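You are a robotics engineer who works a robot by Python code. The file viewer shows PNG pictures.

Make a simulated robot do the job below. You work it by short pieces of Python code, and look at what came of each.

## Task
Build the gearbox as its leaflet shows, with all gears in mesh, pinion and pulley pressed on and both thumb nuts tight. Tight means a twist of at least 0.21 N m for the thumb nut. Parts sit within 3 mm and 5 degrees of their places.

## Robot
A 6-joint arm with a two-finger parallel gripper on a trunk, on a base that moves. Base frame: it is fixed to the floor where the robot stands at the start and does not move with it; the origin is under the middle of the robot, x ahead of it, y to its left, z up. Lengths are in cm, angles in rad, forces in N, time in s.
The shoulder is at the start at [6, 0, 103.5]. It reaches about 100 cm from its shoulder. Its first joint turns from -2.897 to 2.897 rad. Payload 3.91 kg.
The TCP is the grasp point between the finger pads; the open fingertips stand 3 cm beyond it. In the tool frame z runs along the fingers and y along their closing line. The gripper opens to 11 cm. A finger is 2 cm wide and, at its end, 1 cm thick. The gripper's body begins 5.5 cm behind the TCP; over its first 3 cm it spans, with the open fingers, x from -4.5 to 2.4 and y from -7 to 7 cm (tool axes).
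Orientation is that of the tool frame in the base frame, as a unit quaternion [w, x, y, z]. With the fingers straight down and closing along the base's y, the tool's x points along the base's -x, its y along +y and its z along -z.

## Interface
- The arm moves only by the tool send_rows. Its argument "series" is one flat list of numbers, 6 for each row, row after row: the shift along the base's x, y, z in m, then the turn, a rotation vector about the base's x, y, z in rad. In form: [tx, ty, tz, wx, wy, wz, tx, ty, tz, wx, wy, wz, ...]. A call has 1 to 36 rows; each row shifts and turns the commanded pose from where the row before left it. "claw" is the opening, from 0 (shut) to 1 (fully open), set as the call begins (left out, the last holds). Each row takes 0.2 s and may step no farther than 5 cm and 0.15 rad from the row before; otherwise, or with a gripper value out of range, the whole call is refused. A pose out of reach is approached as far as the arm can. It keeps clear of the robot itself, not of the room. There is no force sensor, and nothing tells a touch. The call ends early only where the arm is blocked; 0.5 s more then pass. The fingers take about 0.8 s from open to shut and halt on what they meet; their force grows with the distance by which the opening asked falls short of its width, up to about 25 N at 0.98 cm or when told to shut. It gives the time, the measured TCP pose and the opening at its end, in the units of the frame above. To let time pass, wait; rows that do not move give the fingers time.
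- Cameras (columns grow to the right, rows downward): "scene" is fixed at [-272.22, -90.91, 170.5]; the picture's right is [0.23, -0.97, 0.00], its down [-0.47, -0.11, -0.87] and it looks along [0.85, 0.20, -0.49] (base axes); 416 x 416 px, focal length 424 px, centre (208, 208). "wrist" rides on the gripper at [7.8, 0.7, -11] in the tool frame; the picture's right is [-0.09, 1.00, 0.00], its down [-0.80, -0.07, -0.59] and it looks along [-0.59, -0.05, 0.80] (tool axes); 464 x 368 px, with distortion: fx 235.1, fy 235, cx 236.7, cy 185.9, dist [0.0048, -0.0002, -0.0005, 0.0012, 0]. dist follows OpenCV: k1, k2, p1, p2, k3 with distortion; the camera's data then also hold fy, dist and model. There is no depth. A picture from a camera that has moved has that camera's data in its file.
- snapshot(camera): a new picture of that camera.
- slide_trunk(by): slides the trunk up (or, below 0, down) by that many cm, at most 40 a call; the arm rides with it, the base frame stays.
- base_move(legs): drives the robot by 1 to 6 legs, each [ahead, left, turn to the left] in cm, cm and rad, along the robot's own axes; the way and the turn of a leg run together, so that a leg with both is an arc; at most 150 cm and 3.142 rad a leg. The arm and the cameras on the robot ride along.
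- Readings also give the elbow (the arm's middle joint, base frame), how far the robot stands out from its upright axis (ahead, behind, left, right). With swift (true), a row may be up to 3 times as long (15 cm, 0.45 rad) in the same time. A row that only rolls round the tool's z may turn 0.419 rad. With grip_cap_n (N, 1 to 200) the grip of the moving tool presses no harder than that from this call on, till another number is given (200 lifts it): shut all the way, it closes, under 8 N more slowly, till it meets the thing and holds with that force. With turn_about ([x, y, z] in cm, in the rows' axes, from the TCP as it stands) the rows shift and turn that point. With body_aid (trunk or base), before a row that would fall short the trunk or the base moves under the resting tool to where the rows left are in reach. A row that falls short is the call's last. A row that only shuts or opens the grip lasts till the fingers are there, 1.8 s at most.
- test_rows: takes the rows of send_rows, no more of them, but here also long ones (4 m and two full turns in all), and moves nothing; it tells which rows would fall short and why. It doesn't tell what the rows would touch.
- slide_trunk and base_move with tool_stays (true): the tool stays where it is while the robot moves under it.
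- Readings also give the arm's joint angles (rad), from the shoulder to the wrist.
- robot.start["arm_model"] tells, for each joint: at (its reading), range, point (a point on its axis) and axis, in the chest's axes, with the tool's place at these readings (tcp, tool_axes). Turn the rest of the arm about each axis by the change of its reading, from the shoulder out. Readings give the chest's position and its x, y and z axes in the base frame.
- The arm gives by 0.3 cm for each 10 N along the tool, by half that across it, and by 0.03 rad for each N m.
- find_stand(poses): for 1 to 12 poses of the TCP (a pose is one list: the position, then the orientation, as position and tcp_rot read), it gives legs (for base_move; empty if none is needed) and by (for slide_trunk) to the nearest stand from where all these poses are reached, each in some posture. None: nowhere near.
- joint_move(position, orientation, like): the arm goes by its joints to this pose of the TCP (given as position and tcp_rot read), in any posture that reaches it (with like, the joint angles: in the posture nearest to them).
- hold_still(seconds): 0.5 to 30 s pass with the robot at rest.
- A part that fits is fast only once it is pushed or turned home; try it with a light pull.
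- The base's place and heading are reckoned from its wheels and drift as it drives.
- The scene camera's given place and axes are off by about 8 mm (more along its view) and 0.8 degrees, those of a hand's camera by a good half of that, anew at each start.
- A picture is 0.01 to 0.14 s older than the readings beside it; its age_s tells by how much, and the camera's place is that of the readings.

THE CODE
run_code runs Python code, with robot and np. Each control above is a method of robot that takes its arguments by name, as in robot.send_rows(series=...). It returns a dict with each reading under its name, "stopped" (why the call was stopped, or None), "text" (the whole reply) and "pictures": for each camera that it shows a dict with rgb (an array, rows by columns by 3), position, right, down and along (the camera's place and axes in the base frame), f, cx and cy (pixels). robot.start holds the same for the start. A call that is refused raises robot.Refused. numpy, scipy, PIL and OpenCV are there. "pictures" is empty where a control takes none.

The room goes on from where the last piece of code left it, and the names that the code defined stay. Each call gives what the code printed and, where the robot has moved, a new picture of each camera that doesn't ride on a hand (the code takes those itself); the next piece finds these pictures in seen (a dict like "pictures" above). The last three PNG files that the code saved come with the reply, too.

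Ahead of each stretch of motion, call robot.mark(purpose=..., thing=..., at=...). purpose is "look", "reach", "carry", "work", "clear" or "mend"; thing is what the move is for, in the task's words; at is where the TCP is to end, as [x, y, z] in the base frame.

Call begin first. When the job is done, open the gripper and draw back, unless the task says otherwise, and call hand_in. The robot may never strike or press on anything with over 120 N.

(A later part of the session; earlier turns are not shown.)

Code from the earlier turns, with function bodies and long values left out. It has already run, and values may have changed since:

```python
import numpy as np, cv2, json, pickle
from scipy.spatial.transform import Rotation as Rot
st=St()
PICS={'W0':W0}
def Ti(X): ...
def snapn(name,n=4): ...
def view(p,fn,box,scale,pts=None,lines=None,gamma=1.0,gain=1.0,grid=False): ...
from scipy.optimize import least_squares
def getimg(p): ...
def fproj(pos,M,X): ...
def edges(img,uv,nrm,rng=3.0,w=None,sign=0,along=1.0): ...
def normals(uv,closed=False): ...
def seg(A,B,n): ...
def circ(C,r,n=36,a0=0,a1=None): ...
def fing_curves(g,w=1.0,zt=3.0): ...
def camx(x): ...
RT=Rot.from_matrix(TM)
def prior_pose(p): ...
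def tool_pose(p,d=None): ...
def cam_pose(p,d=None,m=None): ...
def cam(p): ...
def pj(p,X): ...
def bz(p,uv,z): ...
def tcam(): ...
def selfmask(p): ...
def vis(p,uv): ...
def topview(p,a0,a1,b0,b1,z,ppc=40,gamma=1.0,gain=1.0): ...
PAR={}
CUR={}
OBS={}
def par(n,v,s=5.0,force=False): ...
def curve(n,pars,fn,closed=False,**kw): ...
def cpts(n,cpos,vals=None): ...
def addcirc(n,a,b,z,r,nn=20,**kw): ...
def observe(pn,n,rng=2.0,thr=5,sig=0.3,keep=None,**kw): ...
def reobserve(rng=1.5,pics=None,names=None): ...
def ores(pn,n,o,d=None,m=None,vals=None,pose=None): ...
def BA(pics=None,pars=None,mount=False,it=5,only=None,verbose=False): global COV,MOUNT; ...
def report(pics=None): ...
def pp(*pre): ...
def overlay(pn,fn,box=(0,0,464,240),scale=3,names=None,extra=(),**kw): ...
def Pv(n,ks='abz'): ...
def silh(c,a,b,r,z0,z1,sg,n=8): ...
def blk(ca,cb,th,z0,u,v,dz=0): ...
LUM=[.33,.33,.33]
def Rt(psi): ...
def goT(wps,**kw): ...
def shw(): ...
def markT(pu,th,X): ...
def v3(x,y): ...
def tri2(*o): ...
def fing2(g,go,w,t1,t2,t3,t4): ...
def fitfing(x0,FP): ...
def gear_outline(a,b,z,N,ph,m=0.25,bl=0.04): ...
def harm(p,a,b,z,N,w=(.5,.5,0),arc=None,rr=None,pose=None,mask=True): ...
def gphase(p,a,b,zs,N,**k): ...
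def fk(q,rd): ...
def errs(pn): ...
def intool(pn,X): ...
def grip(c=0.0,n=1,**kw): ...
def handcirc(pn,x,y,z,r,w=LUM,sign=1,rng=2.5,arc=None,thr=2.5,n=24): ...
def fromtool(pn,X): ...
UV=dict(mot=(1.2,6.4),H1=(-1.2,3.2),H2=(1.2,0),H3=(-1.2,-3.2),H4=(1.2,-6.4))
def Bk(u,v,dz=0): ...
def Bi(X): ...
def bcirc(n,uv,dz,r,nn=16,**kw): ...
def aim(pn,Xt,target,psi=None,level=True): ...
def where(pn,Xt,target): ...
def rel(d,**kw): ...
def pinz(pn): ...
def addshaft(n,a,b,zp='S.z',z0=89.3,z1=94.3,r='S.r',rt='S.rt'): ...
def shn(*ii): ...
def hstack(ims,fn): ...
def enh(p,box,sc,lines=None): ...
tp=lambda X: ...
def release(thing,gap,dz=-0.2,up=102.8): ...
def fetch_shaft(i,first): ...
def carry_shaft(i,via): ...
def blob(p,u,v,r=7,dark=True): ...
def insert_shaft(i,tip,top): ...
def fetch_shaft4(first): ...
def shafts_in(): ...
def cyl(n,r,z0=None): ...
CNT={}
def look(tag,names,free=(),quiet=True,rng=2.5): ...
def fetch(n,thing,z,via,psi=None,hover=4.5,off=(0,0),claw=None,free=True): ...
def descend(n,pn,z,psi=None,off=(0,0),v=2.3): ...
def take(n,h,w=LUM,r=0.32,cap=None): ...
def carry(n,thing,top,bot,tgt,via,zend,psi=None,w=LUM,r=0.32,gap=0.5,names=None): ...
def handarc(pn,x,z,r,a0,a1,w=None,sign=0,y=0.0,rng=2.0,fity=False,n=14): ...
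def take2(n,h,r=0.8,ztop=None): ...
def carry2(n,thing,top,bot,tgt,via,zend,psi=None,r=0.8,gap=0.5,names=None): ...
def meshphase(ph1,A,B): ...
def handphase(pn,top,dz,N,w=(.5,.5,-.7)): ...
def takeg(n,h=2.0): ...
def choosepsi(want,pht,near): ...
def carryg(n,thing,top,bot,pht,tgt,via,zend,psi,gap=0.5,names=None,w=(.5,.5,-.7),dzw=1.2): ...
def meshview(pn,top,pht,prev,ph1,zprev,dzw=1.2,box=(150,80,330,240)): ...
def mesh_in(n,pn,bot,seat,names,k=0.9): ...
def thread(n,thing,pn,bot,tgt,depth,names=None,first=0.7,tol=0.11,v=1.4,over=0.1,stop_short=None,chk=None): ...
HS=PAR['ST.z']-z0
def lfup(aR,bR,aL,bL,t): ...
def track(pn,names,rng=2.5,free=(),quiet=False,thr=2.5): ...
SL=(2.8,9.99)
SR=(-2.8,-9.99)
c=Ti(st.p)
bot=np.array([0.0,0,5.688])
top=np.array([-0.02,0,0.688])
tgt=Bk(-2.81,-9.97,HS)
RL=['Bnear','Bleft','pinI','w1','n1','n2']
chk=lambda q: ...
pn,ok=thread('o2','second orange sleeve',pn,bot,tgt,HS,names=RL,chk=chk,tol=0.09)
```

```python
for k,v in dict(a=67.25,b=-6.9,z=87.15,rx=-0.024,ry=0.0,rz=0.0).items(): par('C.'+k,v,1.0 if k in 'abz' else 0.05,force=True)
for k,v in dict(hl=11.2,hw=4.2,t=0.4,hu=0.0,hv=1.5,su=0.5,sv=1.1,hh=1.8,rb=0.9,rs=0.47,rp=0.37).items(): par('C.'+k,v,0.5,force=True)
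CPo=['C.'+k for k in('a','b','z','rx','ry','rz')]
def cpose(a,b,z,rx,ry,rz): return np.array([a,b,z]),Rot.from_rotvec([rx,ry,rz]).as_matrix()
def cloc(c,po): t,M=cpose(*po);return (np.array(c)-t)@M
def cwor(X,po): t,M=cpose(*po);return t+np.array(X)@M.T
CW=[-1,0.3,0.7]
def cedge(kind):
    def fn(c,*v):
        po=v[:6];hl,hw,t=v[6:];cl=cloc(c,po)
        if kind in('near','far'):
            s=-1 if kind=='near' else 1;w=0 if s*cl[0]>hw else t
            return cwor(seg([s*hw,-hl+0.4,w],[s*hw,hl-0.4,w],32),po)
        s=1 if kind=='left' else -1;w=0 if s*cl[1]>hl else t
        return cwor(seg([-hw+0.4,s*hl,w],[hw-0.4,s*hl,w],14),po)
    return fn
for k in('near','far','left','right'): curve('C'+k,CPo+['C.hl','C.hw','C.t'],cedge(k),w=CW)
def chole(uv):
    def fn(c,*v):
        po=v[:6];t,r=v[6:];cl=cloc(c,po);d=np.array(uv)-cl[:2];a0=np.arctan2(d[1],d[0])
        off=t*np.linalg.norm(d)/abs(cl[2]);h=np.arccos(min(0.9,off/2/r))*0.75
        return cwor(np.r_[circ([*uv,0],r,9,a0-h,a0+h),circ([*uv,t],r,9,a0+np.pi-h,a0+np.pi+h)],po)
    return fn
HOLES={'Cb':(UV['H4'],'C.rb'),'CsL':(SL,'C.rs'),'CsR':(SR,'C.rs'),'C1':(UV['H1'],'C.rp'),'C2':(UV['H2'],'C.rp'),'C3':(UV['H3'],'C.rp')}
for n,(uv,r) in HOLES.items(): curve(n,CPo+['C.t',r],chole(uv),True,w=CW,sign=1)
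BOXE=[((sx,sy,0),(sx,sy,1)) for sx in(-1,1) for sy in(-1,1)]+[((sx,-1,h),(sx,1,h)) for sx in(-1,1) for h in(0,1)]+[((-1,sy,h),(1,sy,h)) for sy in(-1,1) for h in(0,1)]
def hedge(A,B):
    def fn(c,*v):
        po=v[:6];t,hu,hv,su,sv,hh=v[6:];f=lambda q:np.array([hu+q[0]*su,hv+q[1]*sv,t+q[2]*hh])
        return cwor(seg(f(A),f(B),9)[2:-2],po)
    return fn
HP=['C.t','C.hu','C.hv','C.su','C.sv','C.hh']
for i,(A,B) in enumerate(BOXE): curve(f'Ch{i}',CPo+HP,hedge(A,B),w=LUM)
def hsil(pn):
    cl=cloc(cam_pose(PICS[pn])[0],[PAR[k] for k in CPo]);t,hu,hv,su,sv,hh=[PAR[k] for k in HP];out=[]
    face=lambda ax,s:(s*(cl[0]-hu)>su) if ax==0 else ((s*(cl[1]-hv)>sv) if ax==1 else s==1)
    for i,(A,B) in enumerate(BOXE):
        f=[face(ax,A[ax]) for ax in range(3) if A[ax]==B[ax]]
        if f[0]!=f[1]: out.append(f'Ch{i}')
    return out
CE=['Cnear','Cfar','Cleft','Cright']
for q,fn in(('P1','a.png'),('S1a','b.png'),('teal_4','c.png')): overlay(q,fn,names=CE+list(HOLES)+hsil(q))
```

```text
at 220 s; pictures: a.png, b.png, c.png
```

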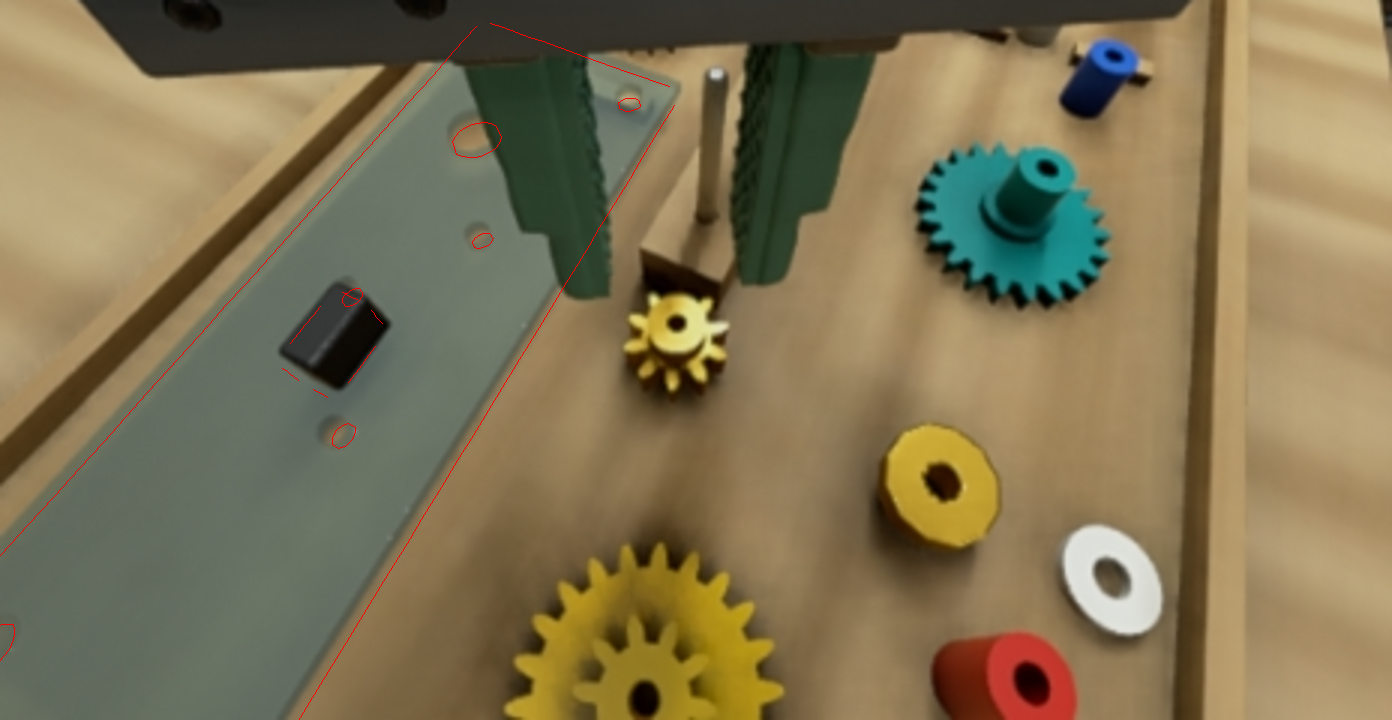

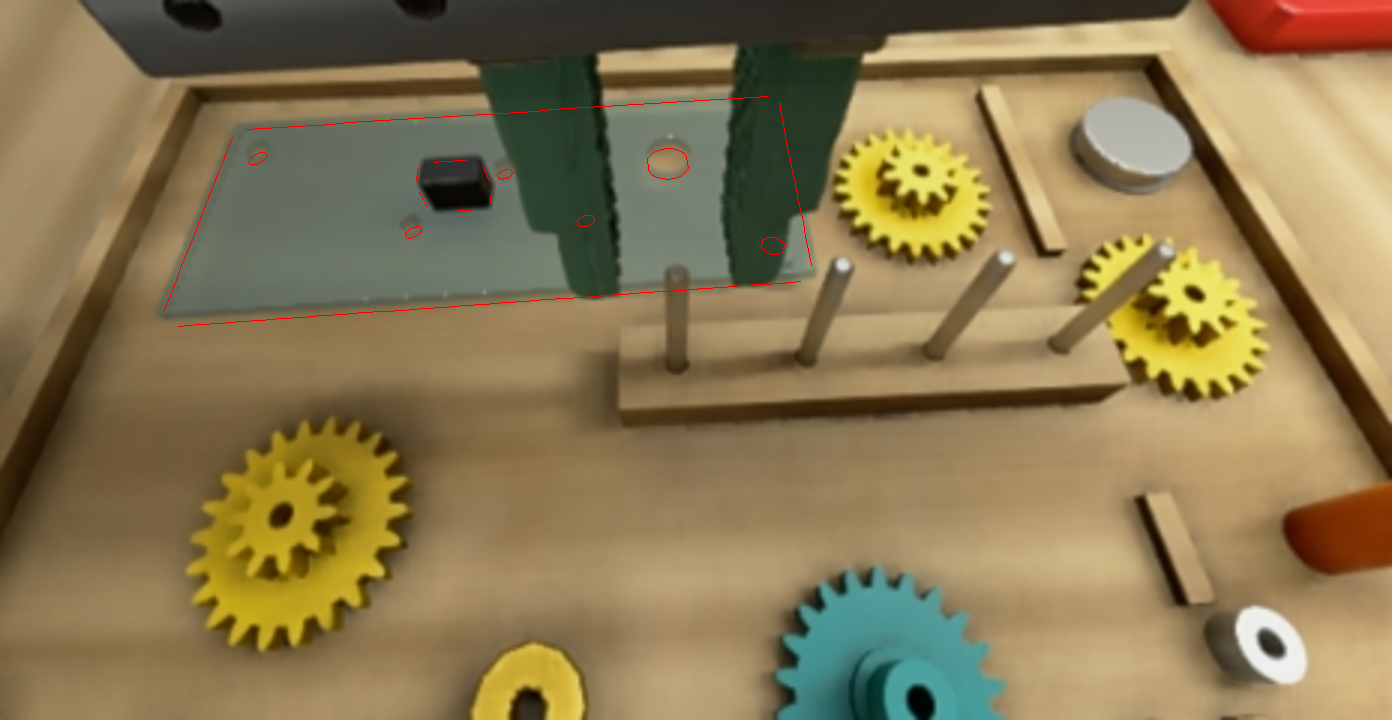

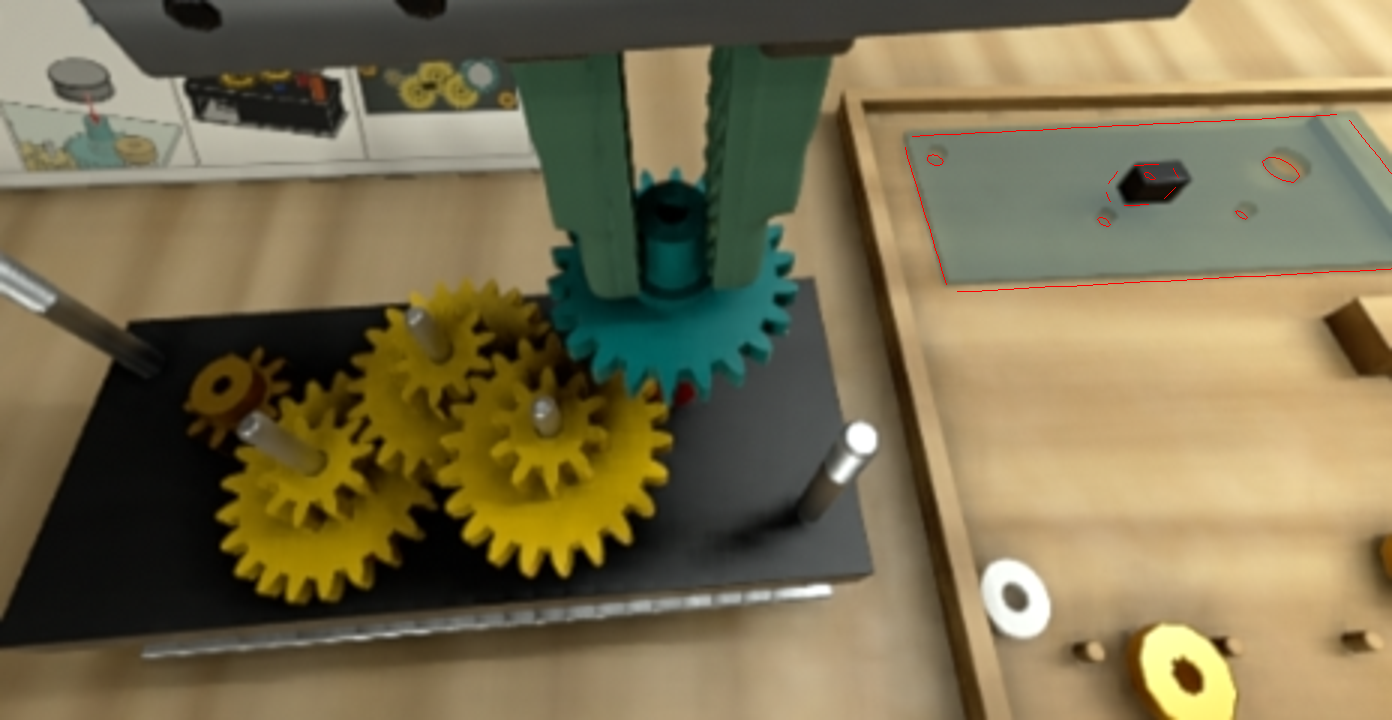

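```python
PAR['C.a']=67.45;PAR['C.hw']=4.1;PAR['C.hv']=1.35;PAR['C.hh']=1.9
CQ=['T1','P1','P2','S1a','S1b','S3b','S4d','red_4','blue_4','teal_4','gC_4','gB_1','gB_2','gC_1','o2_4','o2_8','W0','B1']
CF=[k for k in PAR if k.startswith('C.')]
for q in CQ:
    PICS[q].pop('mask',None)
    for n in CE+hsil(q): observe(q,n,3.0,thr=3)
CN=[n for n in CUR if n[0]=='C']
for i in range(3): BA([],CF,it=3);reobserve(2.0,names=CN)
pp('C.')
for q in CQ:
    for n in['Cb','CsL','C1','C3','C2']:
        cl=cloc(cam_pose(PICS[q])[0],[PAR[k] for k in CPo]);tn=np.linalg.norm(cl[:2]-HOLES[n][0])/cl[2]
        if tn<(1.2 if n=='Cb' else 0.85) and n!='C2': observe(q,n,1.5,thr=2.5,sig=0.5)
for i in range(3): BA([],CF,it=3);reobserve(1.5,names=CN)
pp('C.')
for q in CQ: print(q,' '.join(f"{n}:{o['ok'].sum()}/{np.median(ores(q,n,o)):.2f}" for (k,n),o in OBS.items() if k==q and n[0]=='C'))
po=[PAR[k] for k in CPo]
hx=lambda po:[cwor(circ([*uv,w],PAR[r]),po) for uv,r in HOLES.values() for w in(0,PAR['C.t'])]
overlay('gB_1','a.png',(280,0,464,180),7,names=CE+hsil('gB_1'),extra=hx(po))
overlay('P2','b.png',(280,60,464,240),7,names=CE+hsil('P2'),extra=hx(po))
overlay('S1a','c.png',(230,120,430,220),7,names=CE+hsil('S1a'),extra=hx(po))
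```

```text
C.a=67.329(0.006)  C.b=-6.930(0.004)  C.z=87.310(0.015)  C.rx=-0.040(0.001)  C.ry=0.000(0.003)  C.rz=-0.017(0.001)  C.hl=11.271(0.005)  C.hw=4.147(0.008)  C.t=0.639(0.021)  C.hu=-0.259(0.010)  C.hv=1.334(0.005)  C.su=0.498(0.005)  C.sv=1.039(0.003)  C.hh=1.898(0.011)  C.rb=0.900(0.500)  C.rs=0.470(0.500)  C.rp=0.370(0.500)
C.a=67.331(0.005)  C.b=-6.924(0.004)  C.z=87.327(0.013)  C.rx=-0.039(0.001)  C.ry=-0.001(0.002)  C.rz=-0.016(0.001)  C.hl=11.276(0.005)  C.hw=4.152(0.008)  C.t=0.610(0.018)  C.hu=-0.253(0.009)  C.hv=1.329(0.005)  C.su=0.497(0.005)  C.sv=1.040(0.003)  C.hh=1.907(0.011)  C.rb=0.891(0.010)  C.rs=0.537(0.021)  C.rp=0.410(0.009)
T1 Cnear:26/0.08 Cfar:31/-0.11 Cright:14/-0.23 Ch1:5/0.18 Ch2:5/0.01 Ch4:5/0.16 Ch7:5/-0.05 Ch8:5/-0.17 Ch11:5/0.11 Cb:18/0.04 C1:18/-0.39 C3:18/-0.41
P1 Cnear:23/0.02 Cfar:22/0.18 Ch0:5/-0.01 Ch3:5/-0.39 Ch4:5/-0.19 Ch7:5/0.22 Ch9:5/0.10 Ch10:5/-0.24 C1:18/0.46 C3:9/-0.04
P2 Cnear:15/0.03 Ch0:5/-0.18 Ch3:5/-0.77 Ch4:5/0.13 Ch7:5/0.36 Ch9:5/-0.26 Ch10:5/-0.53 C1:17/0.14 C3:9/-0.25
S1a Cnear:24/-0.07 Cfar:18/-0.09 Cleft:14/-0.05 Ch1:5/0.09 Ch4:5/-0.12 Ch7:4/0.07 Ch11:5/0.27 Cb:18/0.03 C1:18/-0.29
S1b Cnear:20/-0.07 Cleft:8/0.25 Ch1:4/0.23 Ch4:5/-0.09 Cb:6/-0.17
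S3b Cnear:19/0.03 Ch4:5/0.35
S4d Cnear:23/0.05 Cfar:30/-0.04 Cleft:14/0.04 Ch0:5/0.17 Ch4:5/-0.06 Ch7:5/0.11 Ch9:5/0.02
red_4 Cnear:27/0.03 Cfar:32/-0.13 Cleft:14/0.07 Ch0:5/0.22 Ch4:5/-0.01 Ch7:5/-0.05 Ch9:5/0.01 CsL:18/-0.11
blue_4 Cnear:25/0.08 Cfar:32/-0.10 Cleft:14/0.04 Ch0:5/0.15 Ch3:5/0.43 Ch4:5/0.09 Ch7:5/-0.03 Ch9:5/0.03
teal_4 Cnear:27/-0.04 Cfar:32/-0.18 Cleft:14/0.07 Ch0:5/0.28 Ch4:5/0.10 Ch7:5/-0.05 Ch9:5/0.05 CsL:18/-0.08
gC_4 Cnear:22/-0.03 Cfar:28/-0.17 Cleft:14/0.03 Ch0:5/0.15 Ch4:5/0.10 Ch7:5/-0.09 Ch9:5/-0.10
gB_1 Cnear:16/-0.20 Cfar:17/0.14 Cright:12/0.02 Cb:18/0.05 C3:18/0.28
gB_2 Cfar:12/0.12 Cright:8/0.06 Cb:18/0.09
gC_1 Cnear:12/0.02 Cright:12/0.22
o2_4 Cnear:25/0.17 Cfar:26/0.17 Cleft:14/-0.13 Ch0:5/0.03 Ch3:5/0.31 Ch4:5/0.26 Ch7:5/0.21 Ch9:5/0.17 Ch10:5/0.68 Cb:15/-0.09 CsL:18/-0.01 C1:18/-0.35
o2_8 Cnear:17/-0.23 Cfar:18/-0.31 Cleft:14/-0.07 Ch0:5/0.13 Ch4:5/-0.13 Ch7:5/-0.39 Ch9:5/-0.34
W0 Cnear:20/0.17 Cfar:18/-0.11 Cleft:14/-0.12 Ch0:5/-0.14 Ch3:5/0.28 Ch4:5/0.34 Ch7:5/-0.05 Ch9:5/0.10 Ch10:5/0.54
B1 Cnear:21/0.10 Cfar:18/-0.07 Cleft:4/-0.08 Ch0:5/0.14 Ch3:5/0.33 Ch4:5/0.13 Ch7:5/-0.03 Ch9:5/-0.10
at 220 s; pictures: a.png, b.png, c.png
```

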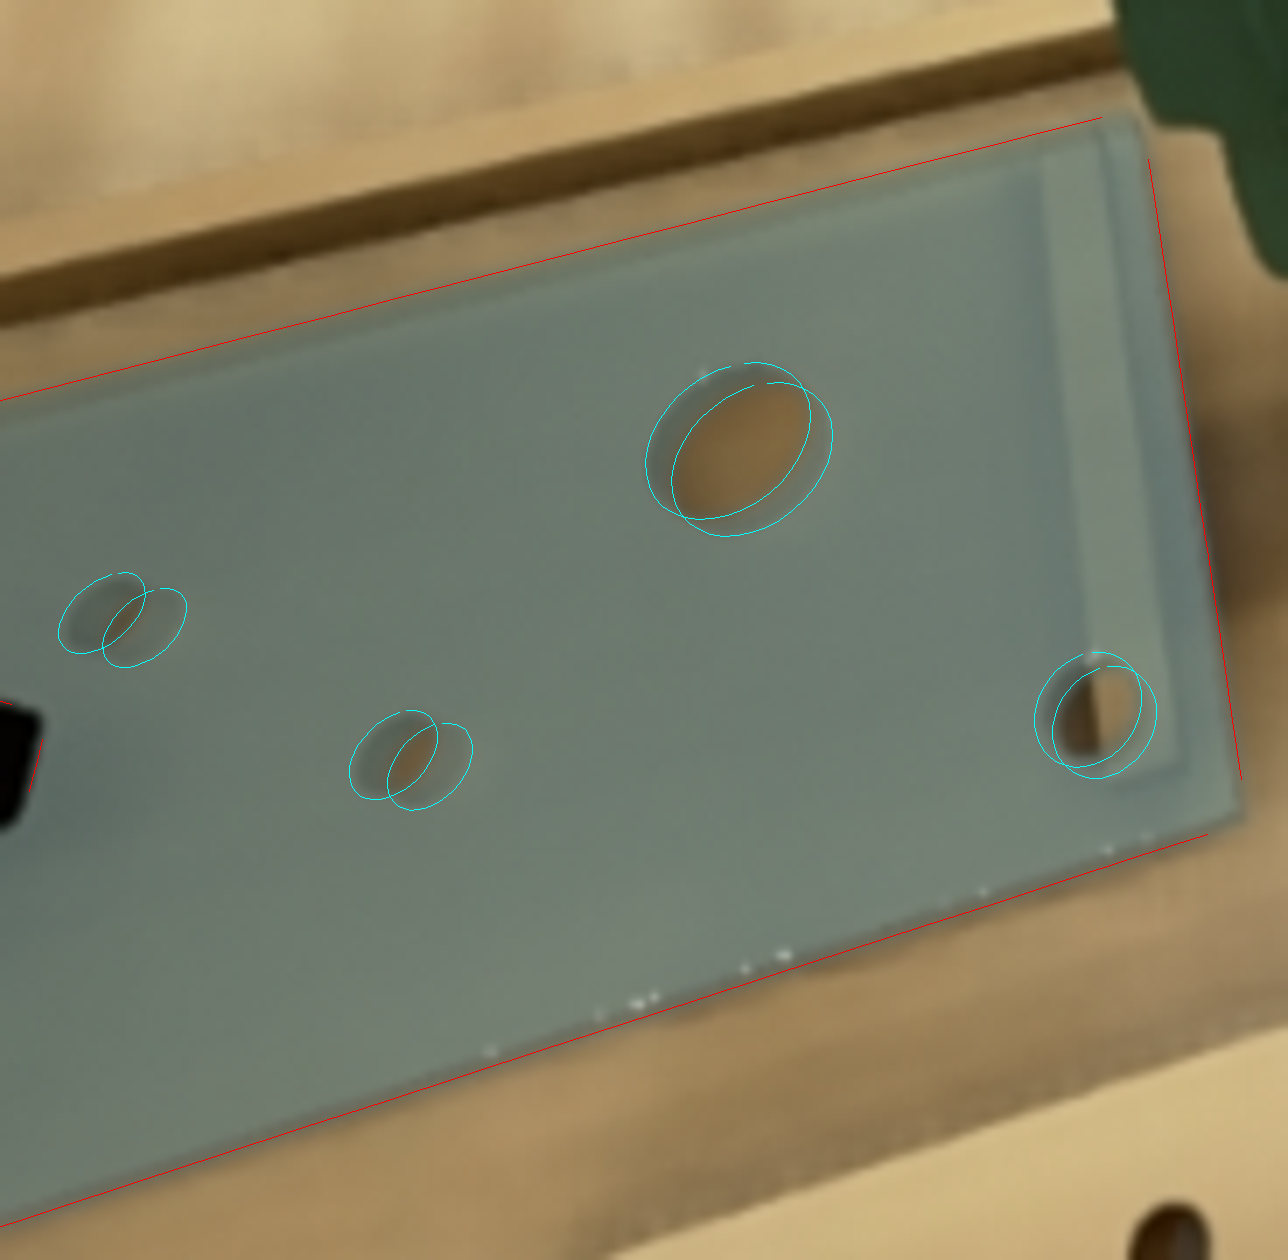

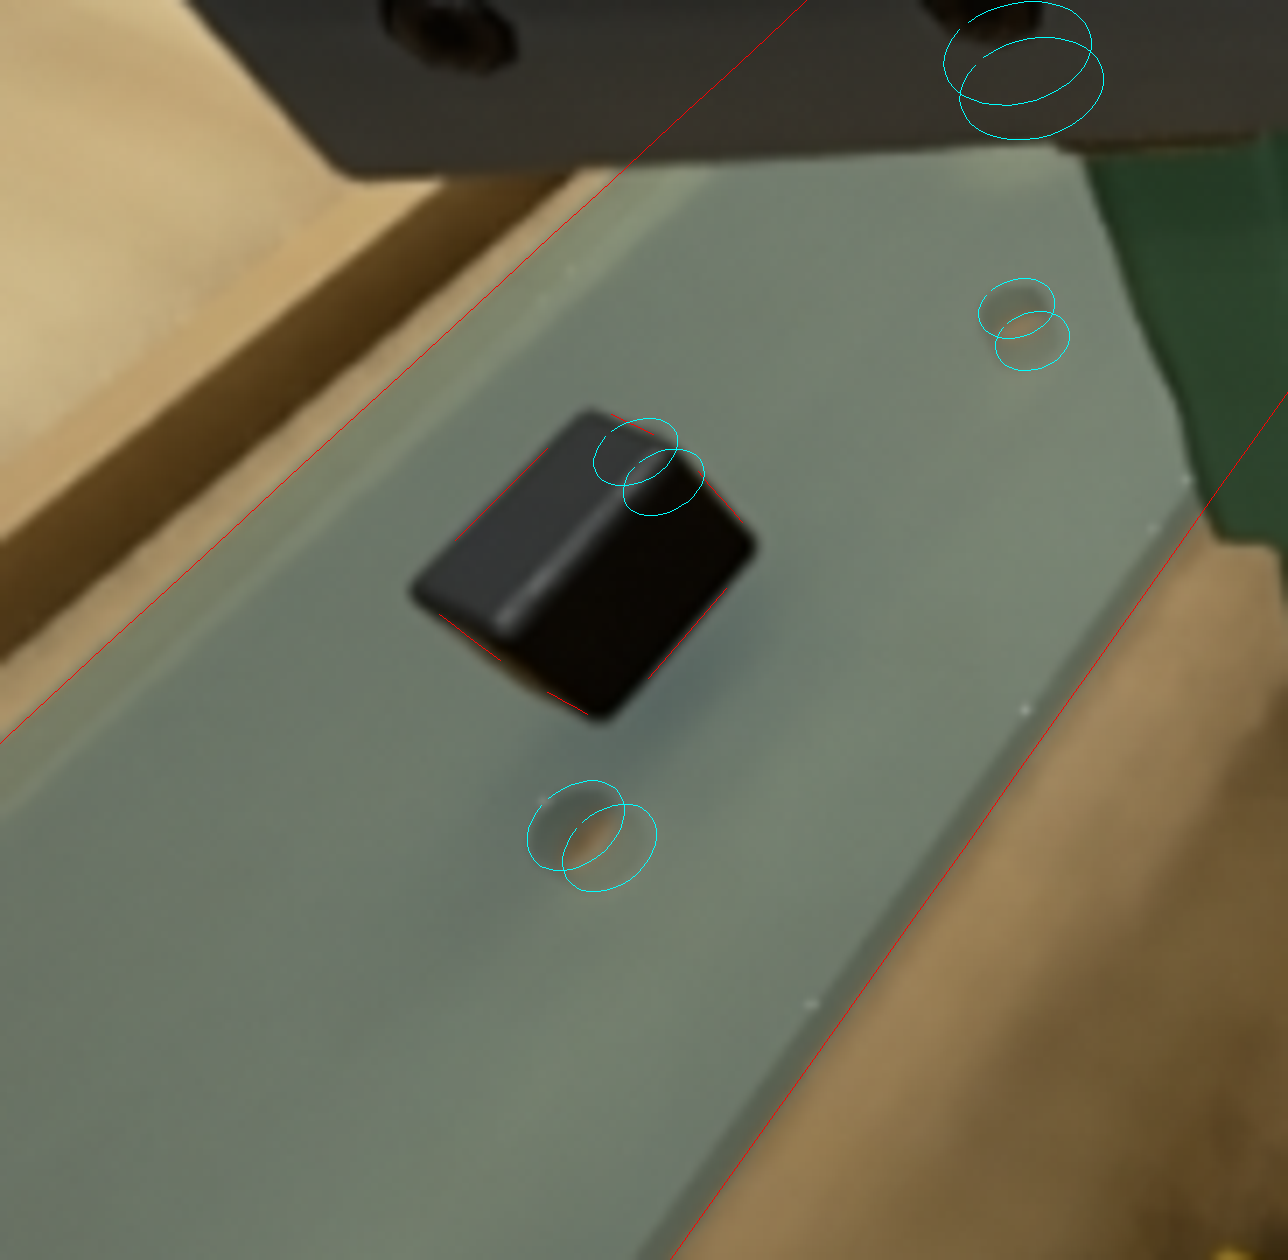

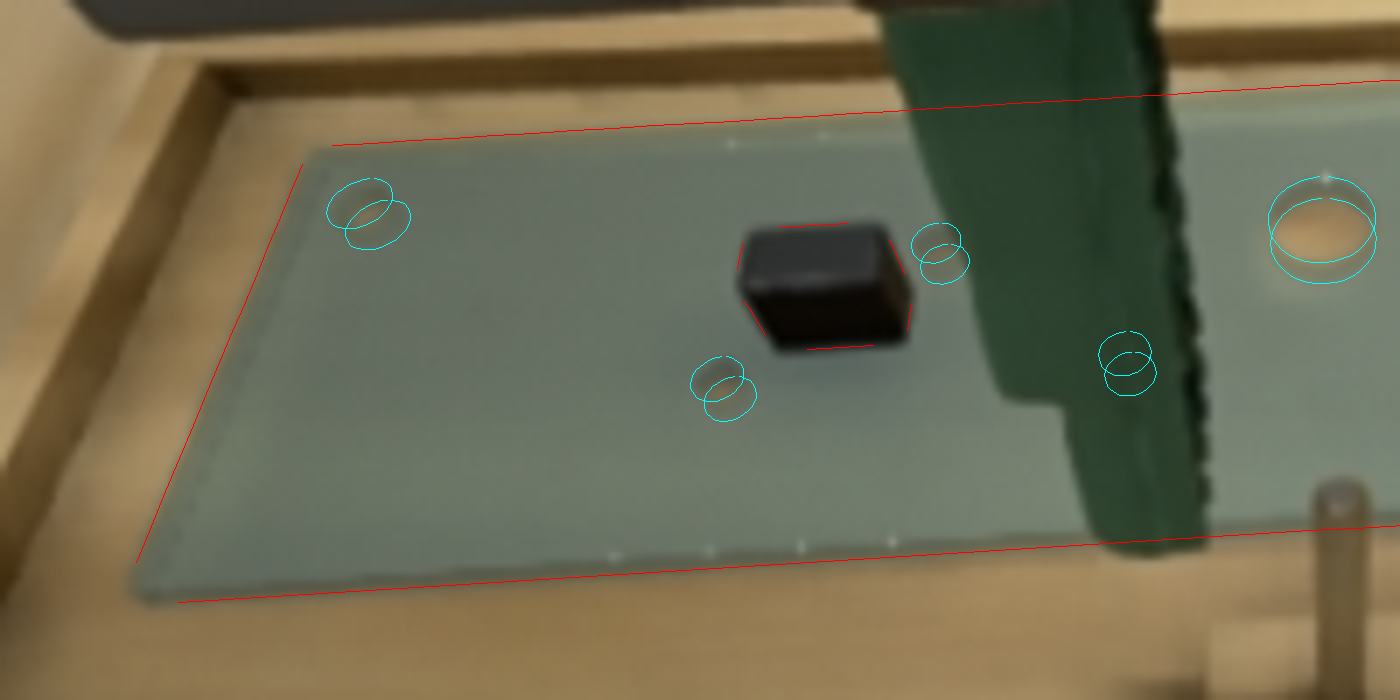

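```python
po=[PAR[k] for k in CPo];Rcov=Rot.from_rotvec(po[3:])
HT=np.array([PAR['C.hu'],PAR['C.hv'],PAR['C.t']+PAR['C.hh']]);Gp=cwor(HT+[0,0,1.75],po);print(Gp)
Rg=RT.inv()*Rcov*RT*Rt(0)
release('second orange sleeve',2.8,dz=0);c=Ti(st.p)
markT('reach','cover',Gp)
goT([([c[0],c[1],103.6],None,2.6),([56.5,8,103.5],20),([65,-3.5,99],Rg),(cwor(HT+[0,0,6.3],po),Rg,3)],claw=3.0/11);shw()
def covnames(pn): return CE+hsil(pn)
CNT['cov_']=1;pn='cov_1';snapn(pn);track(pn,covnames(pn)+['Cb','rh1','rh2','rh3'])
overlay(pn,'a.png',extra=hx(po))
```

```text
[67.095 -5.425 91.539]
t 223.6 cmd [67.091 -5.247 96.085] meas-cmd [ 0.134  0.003 -0.155] rot [-0.04 -0.04  0.06] gap 3.05 q [0.737, 0.904, 0.0, 1.035, -0.04, 1.197, 0.003] 
cov_1 d [0.02  0.067 0.01 ] [-0.06 -0.05 -0.07] Cnear:32/0.09 Cfar:18/0.25 Cleft:14/0.08 Cright:14/0.48 Ch0:5/0.34 Ch1:5/0.14 Ch4:5/0.55 Ch7:5/0.21 Ch9:5/0.57 Ch11:5/0.16 Cb:18/0.24 rh1:16/0.13 rh2:16/0.11 rh3:6/0.14
cov_1 tool [67.158 -5.152 95.968] est-cmd [ 0.067  0.095 -0.117] [-0.04 -0.11 -0.13]
at 224 s; pictures: scene, a.png
```

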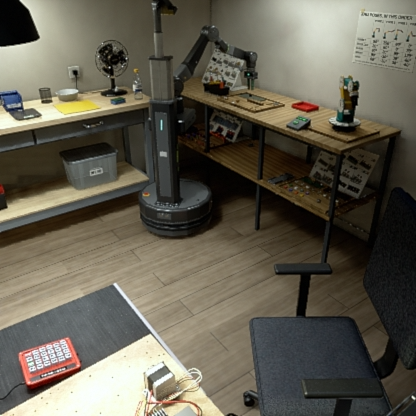

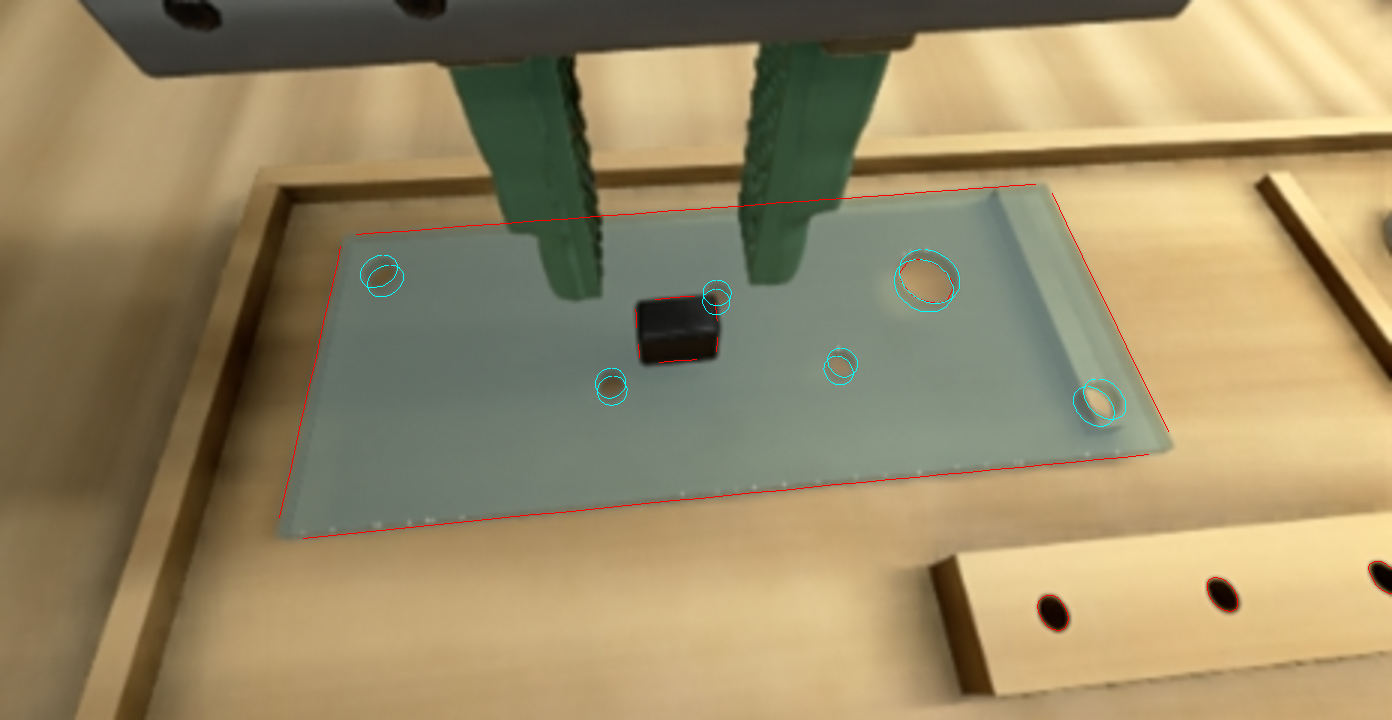

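```python
for n in['CsL','CsR','C1','C3']: observe('cov_1',n,1.5,thr=2.5,sig=0.5)
for i in range(2): BA(['cov_1'],CF,it=3);reobserve(1.5,names=CN)
pp('C.');po=[PAR[k] for k in CPo];Rcov=Rot.from_rotvec(po[3:]);HT=np.array([PAR['C.hu'],PAR['C.hv'],PAR['C.t']+PAR['C.hh']]);Gp=cwor(HT+[0,0,1.75],po)
t,R=tool_pose(PICS['cov_1']);Rg=RT.inv()*Rcov*RT*Rt(0)
goT([(Ti(st.p)+Gp-t,Rg)],v=2.2);shw()
pn='cov_2';CNT['cov_']=2;snapn(pn);track(pn,covnames(pn)+['Cb','CsL','CsR','C1','C3','rh1','rh2','rh3']);print(intool(pn,cwor(HT,po)))
overlay(pn,'a.png',extra=hx(po))
```

```text
C.a=67.345(0.004)  C.b=-6.915(0.003)  C.z=87.327(0.012)  C.rx=-0.037(0.001)  C.ry=-0.000(0.002)  C.rz=-0.015(0.000)  C.hl=11.276(0.005)  C.hw=4.169(0.006)  C.t=0.581(0.016)  C.hu=-0.255(0.008)  C.hv=1.321(0.004)  C.su=0.496(0.004)  C.sv=1.049(0.003)  C.hh=1.920(0.010)  C.rb=0.883(0.008)  C.rs=0.478(0.012)  C.rp=0.387(0.007)
t 224.6 cmd [67.042 -5.529 91.641] meas-cmd [ 0.001 -0.055 -0.031] rot [-0.14 -0.09 -0.  ] gap 3.05 q [0.744, 0.956, 0.0, 1.07, -0.042, 1.11, 0.002] 
cov_2 d [ 0.013  0.036 -0.019] [-0.08  0.05 -0.11] Cnear:32/0.12 Cfar:17/0.21 Cleft:14/0.09 Cright:14/0.09 Ch0:5/0.43 Ch1:5/0.08 Ch4:5/0.46 Ch7:5/0.16 Ch9:5/0.41 Ch11:5/0.25 Cb:18/0.11 CsL:18/0.26 CsR:18/0.22 C1:12/0.71 C3:18/0.23 rh1:16/0.23 rh2:13/0.16
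cov_2 tool [67.051 -5.535 91.619] est-cmd [ 0.009 -0.006 -0.022] [-0.1  -0.09 -0.15]
[-0.055  0.11   1.84 ]
at 225 s; pictures: scene, a.png
```

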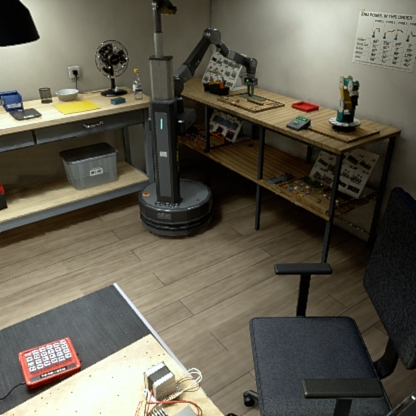

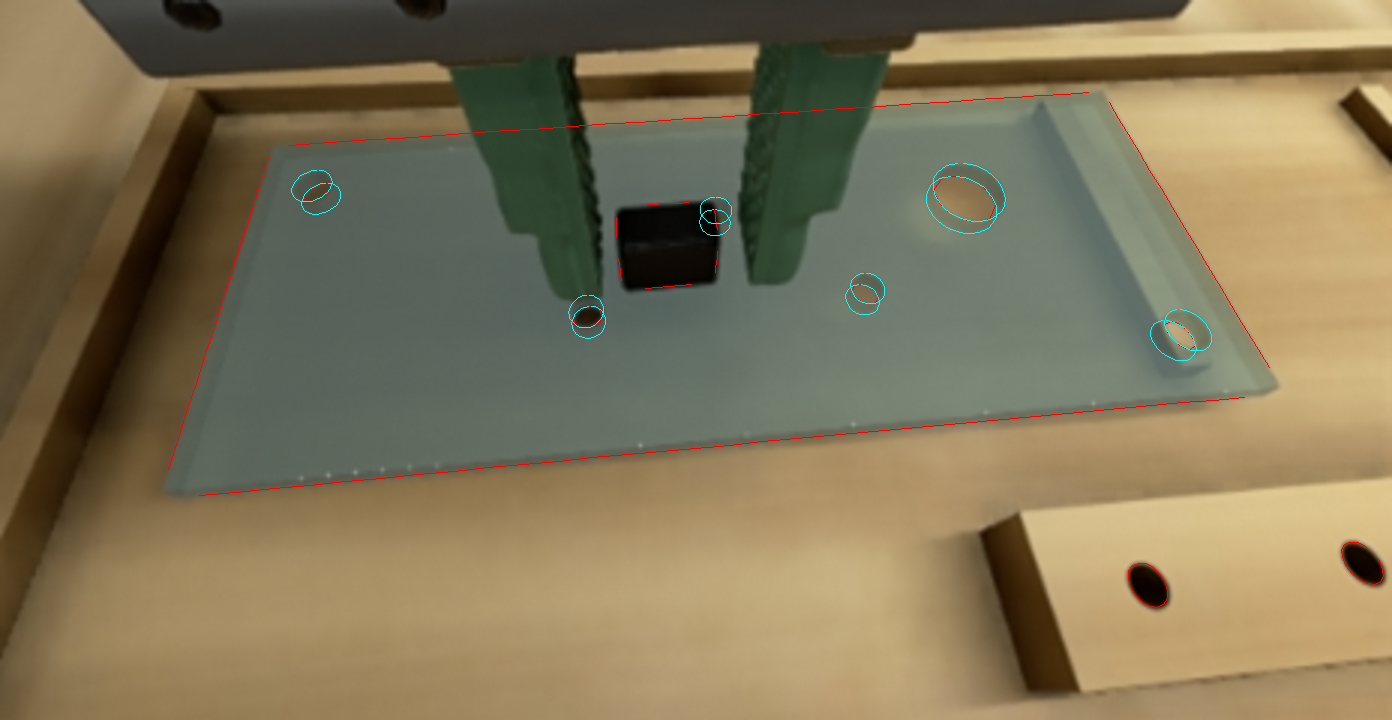

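```python
def cov_in_tool(pn,po):
    t,R=tool_pose(PICS[pn]);return R.inv().apply(np.array(po[:3])-t),R.inv()*Rot.from_rotvec(po[3:])
def covhand(pn,G,names=None,prior=(0.05,0.01),rngs=(2.0,1.3)):
    """G=(t,R): cover in the tool frame"""
    p=PICS[pn];cp,M=tcam();x=np.zeros(6)
    if names is None: names=CE+['Cb','CsL','CsR','C3']
    def pts(n,x):
        t=G[0]+x[:3];R=G[1]*Rot.from_rotvec(x[3:]);c=R.inv().apply(cp-t)
        v=[0]*6+[PAR[k] for k in CUR[n]['pars'][6:]];return fproj(cp,M,t+R.apply(CUR[n]['fn'](c,*v)))
    for g in rngs:
        ob=[]
        for n in names:
            uv=pts(n,x);c=CUR[n];nr=normals(uv,c['closed'])
            if c['closed'] and ((uv-uv.mean(0))*nr).sum()<0: nr=-nr
            e,m,_=edges(getimg(p),uv,nr,g,w=c['w'],sign=c.get('sign',0),along=0 if c['closed'] else 1);ok=vis(p,uv)&(m>2.5)
            if ok.sum()>2: ob.append((n,e,nr,ok))
        rs=lambda x:[((pts(n,x)-e)*nr).sum(1)[ok] for n,e,nr,ok in ob]
        x=least_squares(lambda x:np.r_[np.concatenate(rs(x))/0.4,x[:3]/prior[0],x[3:]/prior[1]],x,loss='cauchy').x
    print(pn,'cover moved in hand',x[:3],np.degrees(x[3:]),' '.join(f"{o[0]}:{len(r)}/{np.median(r):.2f}" for o,r in zip(ob,rs(x))))
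    return G[0]+x[:3],G[1]*Rot.from_rotvec(x[3:])
def cov_world(pn,G):
    t,R=tool_pose(PICS[pn]);return list(t+R.apply(G[0]))+list((R*G[1]).as_rotvec())
def covlines(po):
    hl,hw,t=PAR['C.hl'],PAR['C.hw'],PAR['C.t']
    return hx(po)+[cwor([[-hw,-hl,w],[-hw,hl,w],[hw,hl,w],[hw,-hl,w],[-hw,-hl,w]],po) for w in(0,t)]
G0=cov_in_tool('cov_2',po)
grip(0)
snapn('cov_3');G1=covhand('cov_3',G0,prior=(0.2,0.02),rngs=(3,1.5,1.2))
c=Ti(st.p);markT('carry','cover',[56.0,24.2,102.3])
goT([([c[0],c[1],94.5],None,1.5),([65,-3,101],0,3.5)]);shw()
snapn('cov_4');G2=covhand('cov_4',G1,prior=(0.2,0.02),rngs=(3,1.5,1.2));print(G2[0],G2[1].as_rotvec(degrees=True))
overlay('cov_4','a.png',names=[],extra=covlines(cov_world('cov_4',G2)))
```

```text
t 225.4 cmd [67.042 -5.529 91.641] meas-cmd [ 0.052 -0.038 -0.131] rot [-0.14 -0.09 -0.  ] gap 2.16 q [0.742, 0.958, 0.0, 1.066, -0.042, 1.112, 0.002] 
cov_3 cover moved in hand [ 0.027 -0.095  0.015] [-0.026 -0.133  0.012] Cnear:32/-0.09 Cfar:18/0.06 Cleft:14/0.03 Cright:14/-0.03 Cb:18/-0.02 CsL:18/0.21 CsR:18/-0.08 C3:18/0.14
t 227.6 cmd [ 65.  -3. 101.] meas-cmd [-0.178 -0.116  0.05 ] rot [ 0.21  0.08 -0.  ] gap 2.16 q [0.716, 0.796, 0.0, 1.077, 0.003, 1.269, -0.009] 
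cov_4 cover moved in hand [-0.002 -0.005  0.004] [0.033 0.09  0.024] Cnear:32/-0.02 Cfar:18/0.12 Cleft:14/0.03 Cright:14/-0.06 Cb:18/-0.06 CsL:18/0.05 CsR:18/0.04 C3:18/0.06
[-0.285 -1.306  4.362] [  -0.302 -179.957    0.167]
at 228 s; pictures: scene, a.png
```

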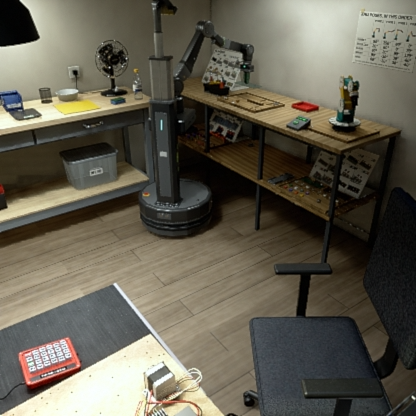

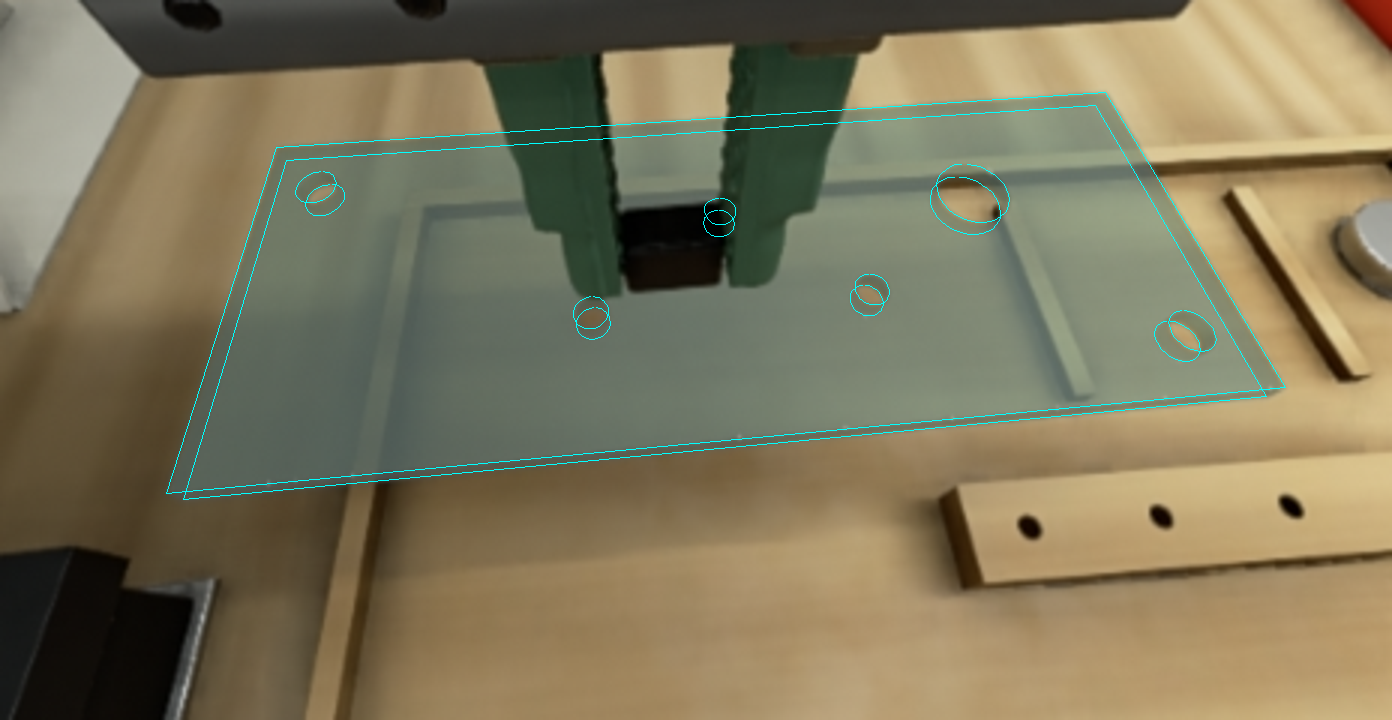

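```python
def cov_target(h):
    Rc=Rot.from_euler('z',PAR['B.th']);tc=Bk(0,0,h);R=Rc*G2[1].inv();return tc-R.apply(G2[0]),R
Pt,Rw=cov_target(HS+0.6);print(Pt)
goT([([62.5,1,106],1),([57.5,17,106.8],RT.inv()*Rw),(Pt+[0,-1.5,0.7],RT.inv()*Rw),(Pt+[0,-0.02,0],RT.inv()*Rw,1.5)]);shw()
CL=['Bnear','Bleft','Bright','pinI','LfB','LfR','w1','n1']
pn='cov_5';CNT['cov_']=5;snapn(pn);track(pn,CL)
def cov_err(pn,h):
    po=cov_world(pn,G2);e={n:np.round(cwor([*uv,0],po)-Bk(*uv,h),3) for n,uv in(('L',SL),('R',SR),('H4',UV['H4']))}
    print(pn,e,'tilt',np.round(np.degrees(po[3:5]),2),'yaw',np.round(np.degrees(po[5]-PAR['B.th']),2));return po
po5=cov_err(pn,HS)
ex=covlines(po5)[:12]+[circ(Bk(*SL,HS),0.3),circ(Bk(*SR,HS),0.3),circ(Bk(*UV['H4'],6.9),0.8),circ(Bk(*UV['H4'],6.9),0.31)]+[circ(Bk(*UV[f'H{i}'],5.85),0.17) for i in(1,2,3)]
overlay(pn,'a.png',(40,30,440,220),4,gamma=0.8);overlay(pn,'b.png',(40,30,440,220),4,gamma=0.8,names=[],extra=ex)
```

```text
[ 55.965  24.235 105.116]
t 230.9 cmd [ 55.965  24.215 105.116] meas-cmd [ 0.052 -0.094 -0.046] rot [ 0.21  0.09 -0.29] gap 2.16 q [0.216, 0.641, 0.0, 1.225, 0.002, 1.274, 0.475] 
cov_5 d [ 0.011  0.06  -0.034] [ 0.02 -0.02  0.06] Bnear:24/0.43 Bleft:12/0.10 Bright:4/0.49 pinI:16/0.33 LfB:25/0.11 LfR:7/0.09 w1:24/0.45 n1:14/0.19
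cov_5 tool [ 55.946  24.163 105.065] est-cmd [-0.019 -0.053 -0.051] [ 0.28  0.03 -0.15]
cov_5 {'L': array([ 0.001, -0.059,  0.591]), 'R': array([-0.052, -0.045,  0.494]), 'H4': array([-0.042, -0.055,  0.51 ])} tilt [0.28 0.03] yaw -0.15
at 231 s; pictures: scene, a.png, b.png
```

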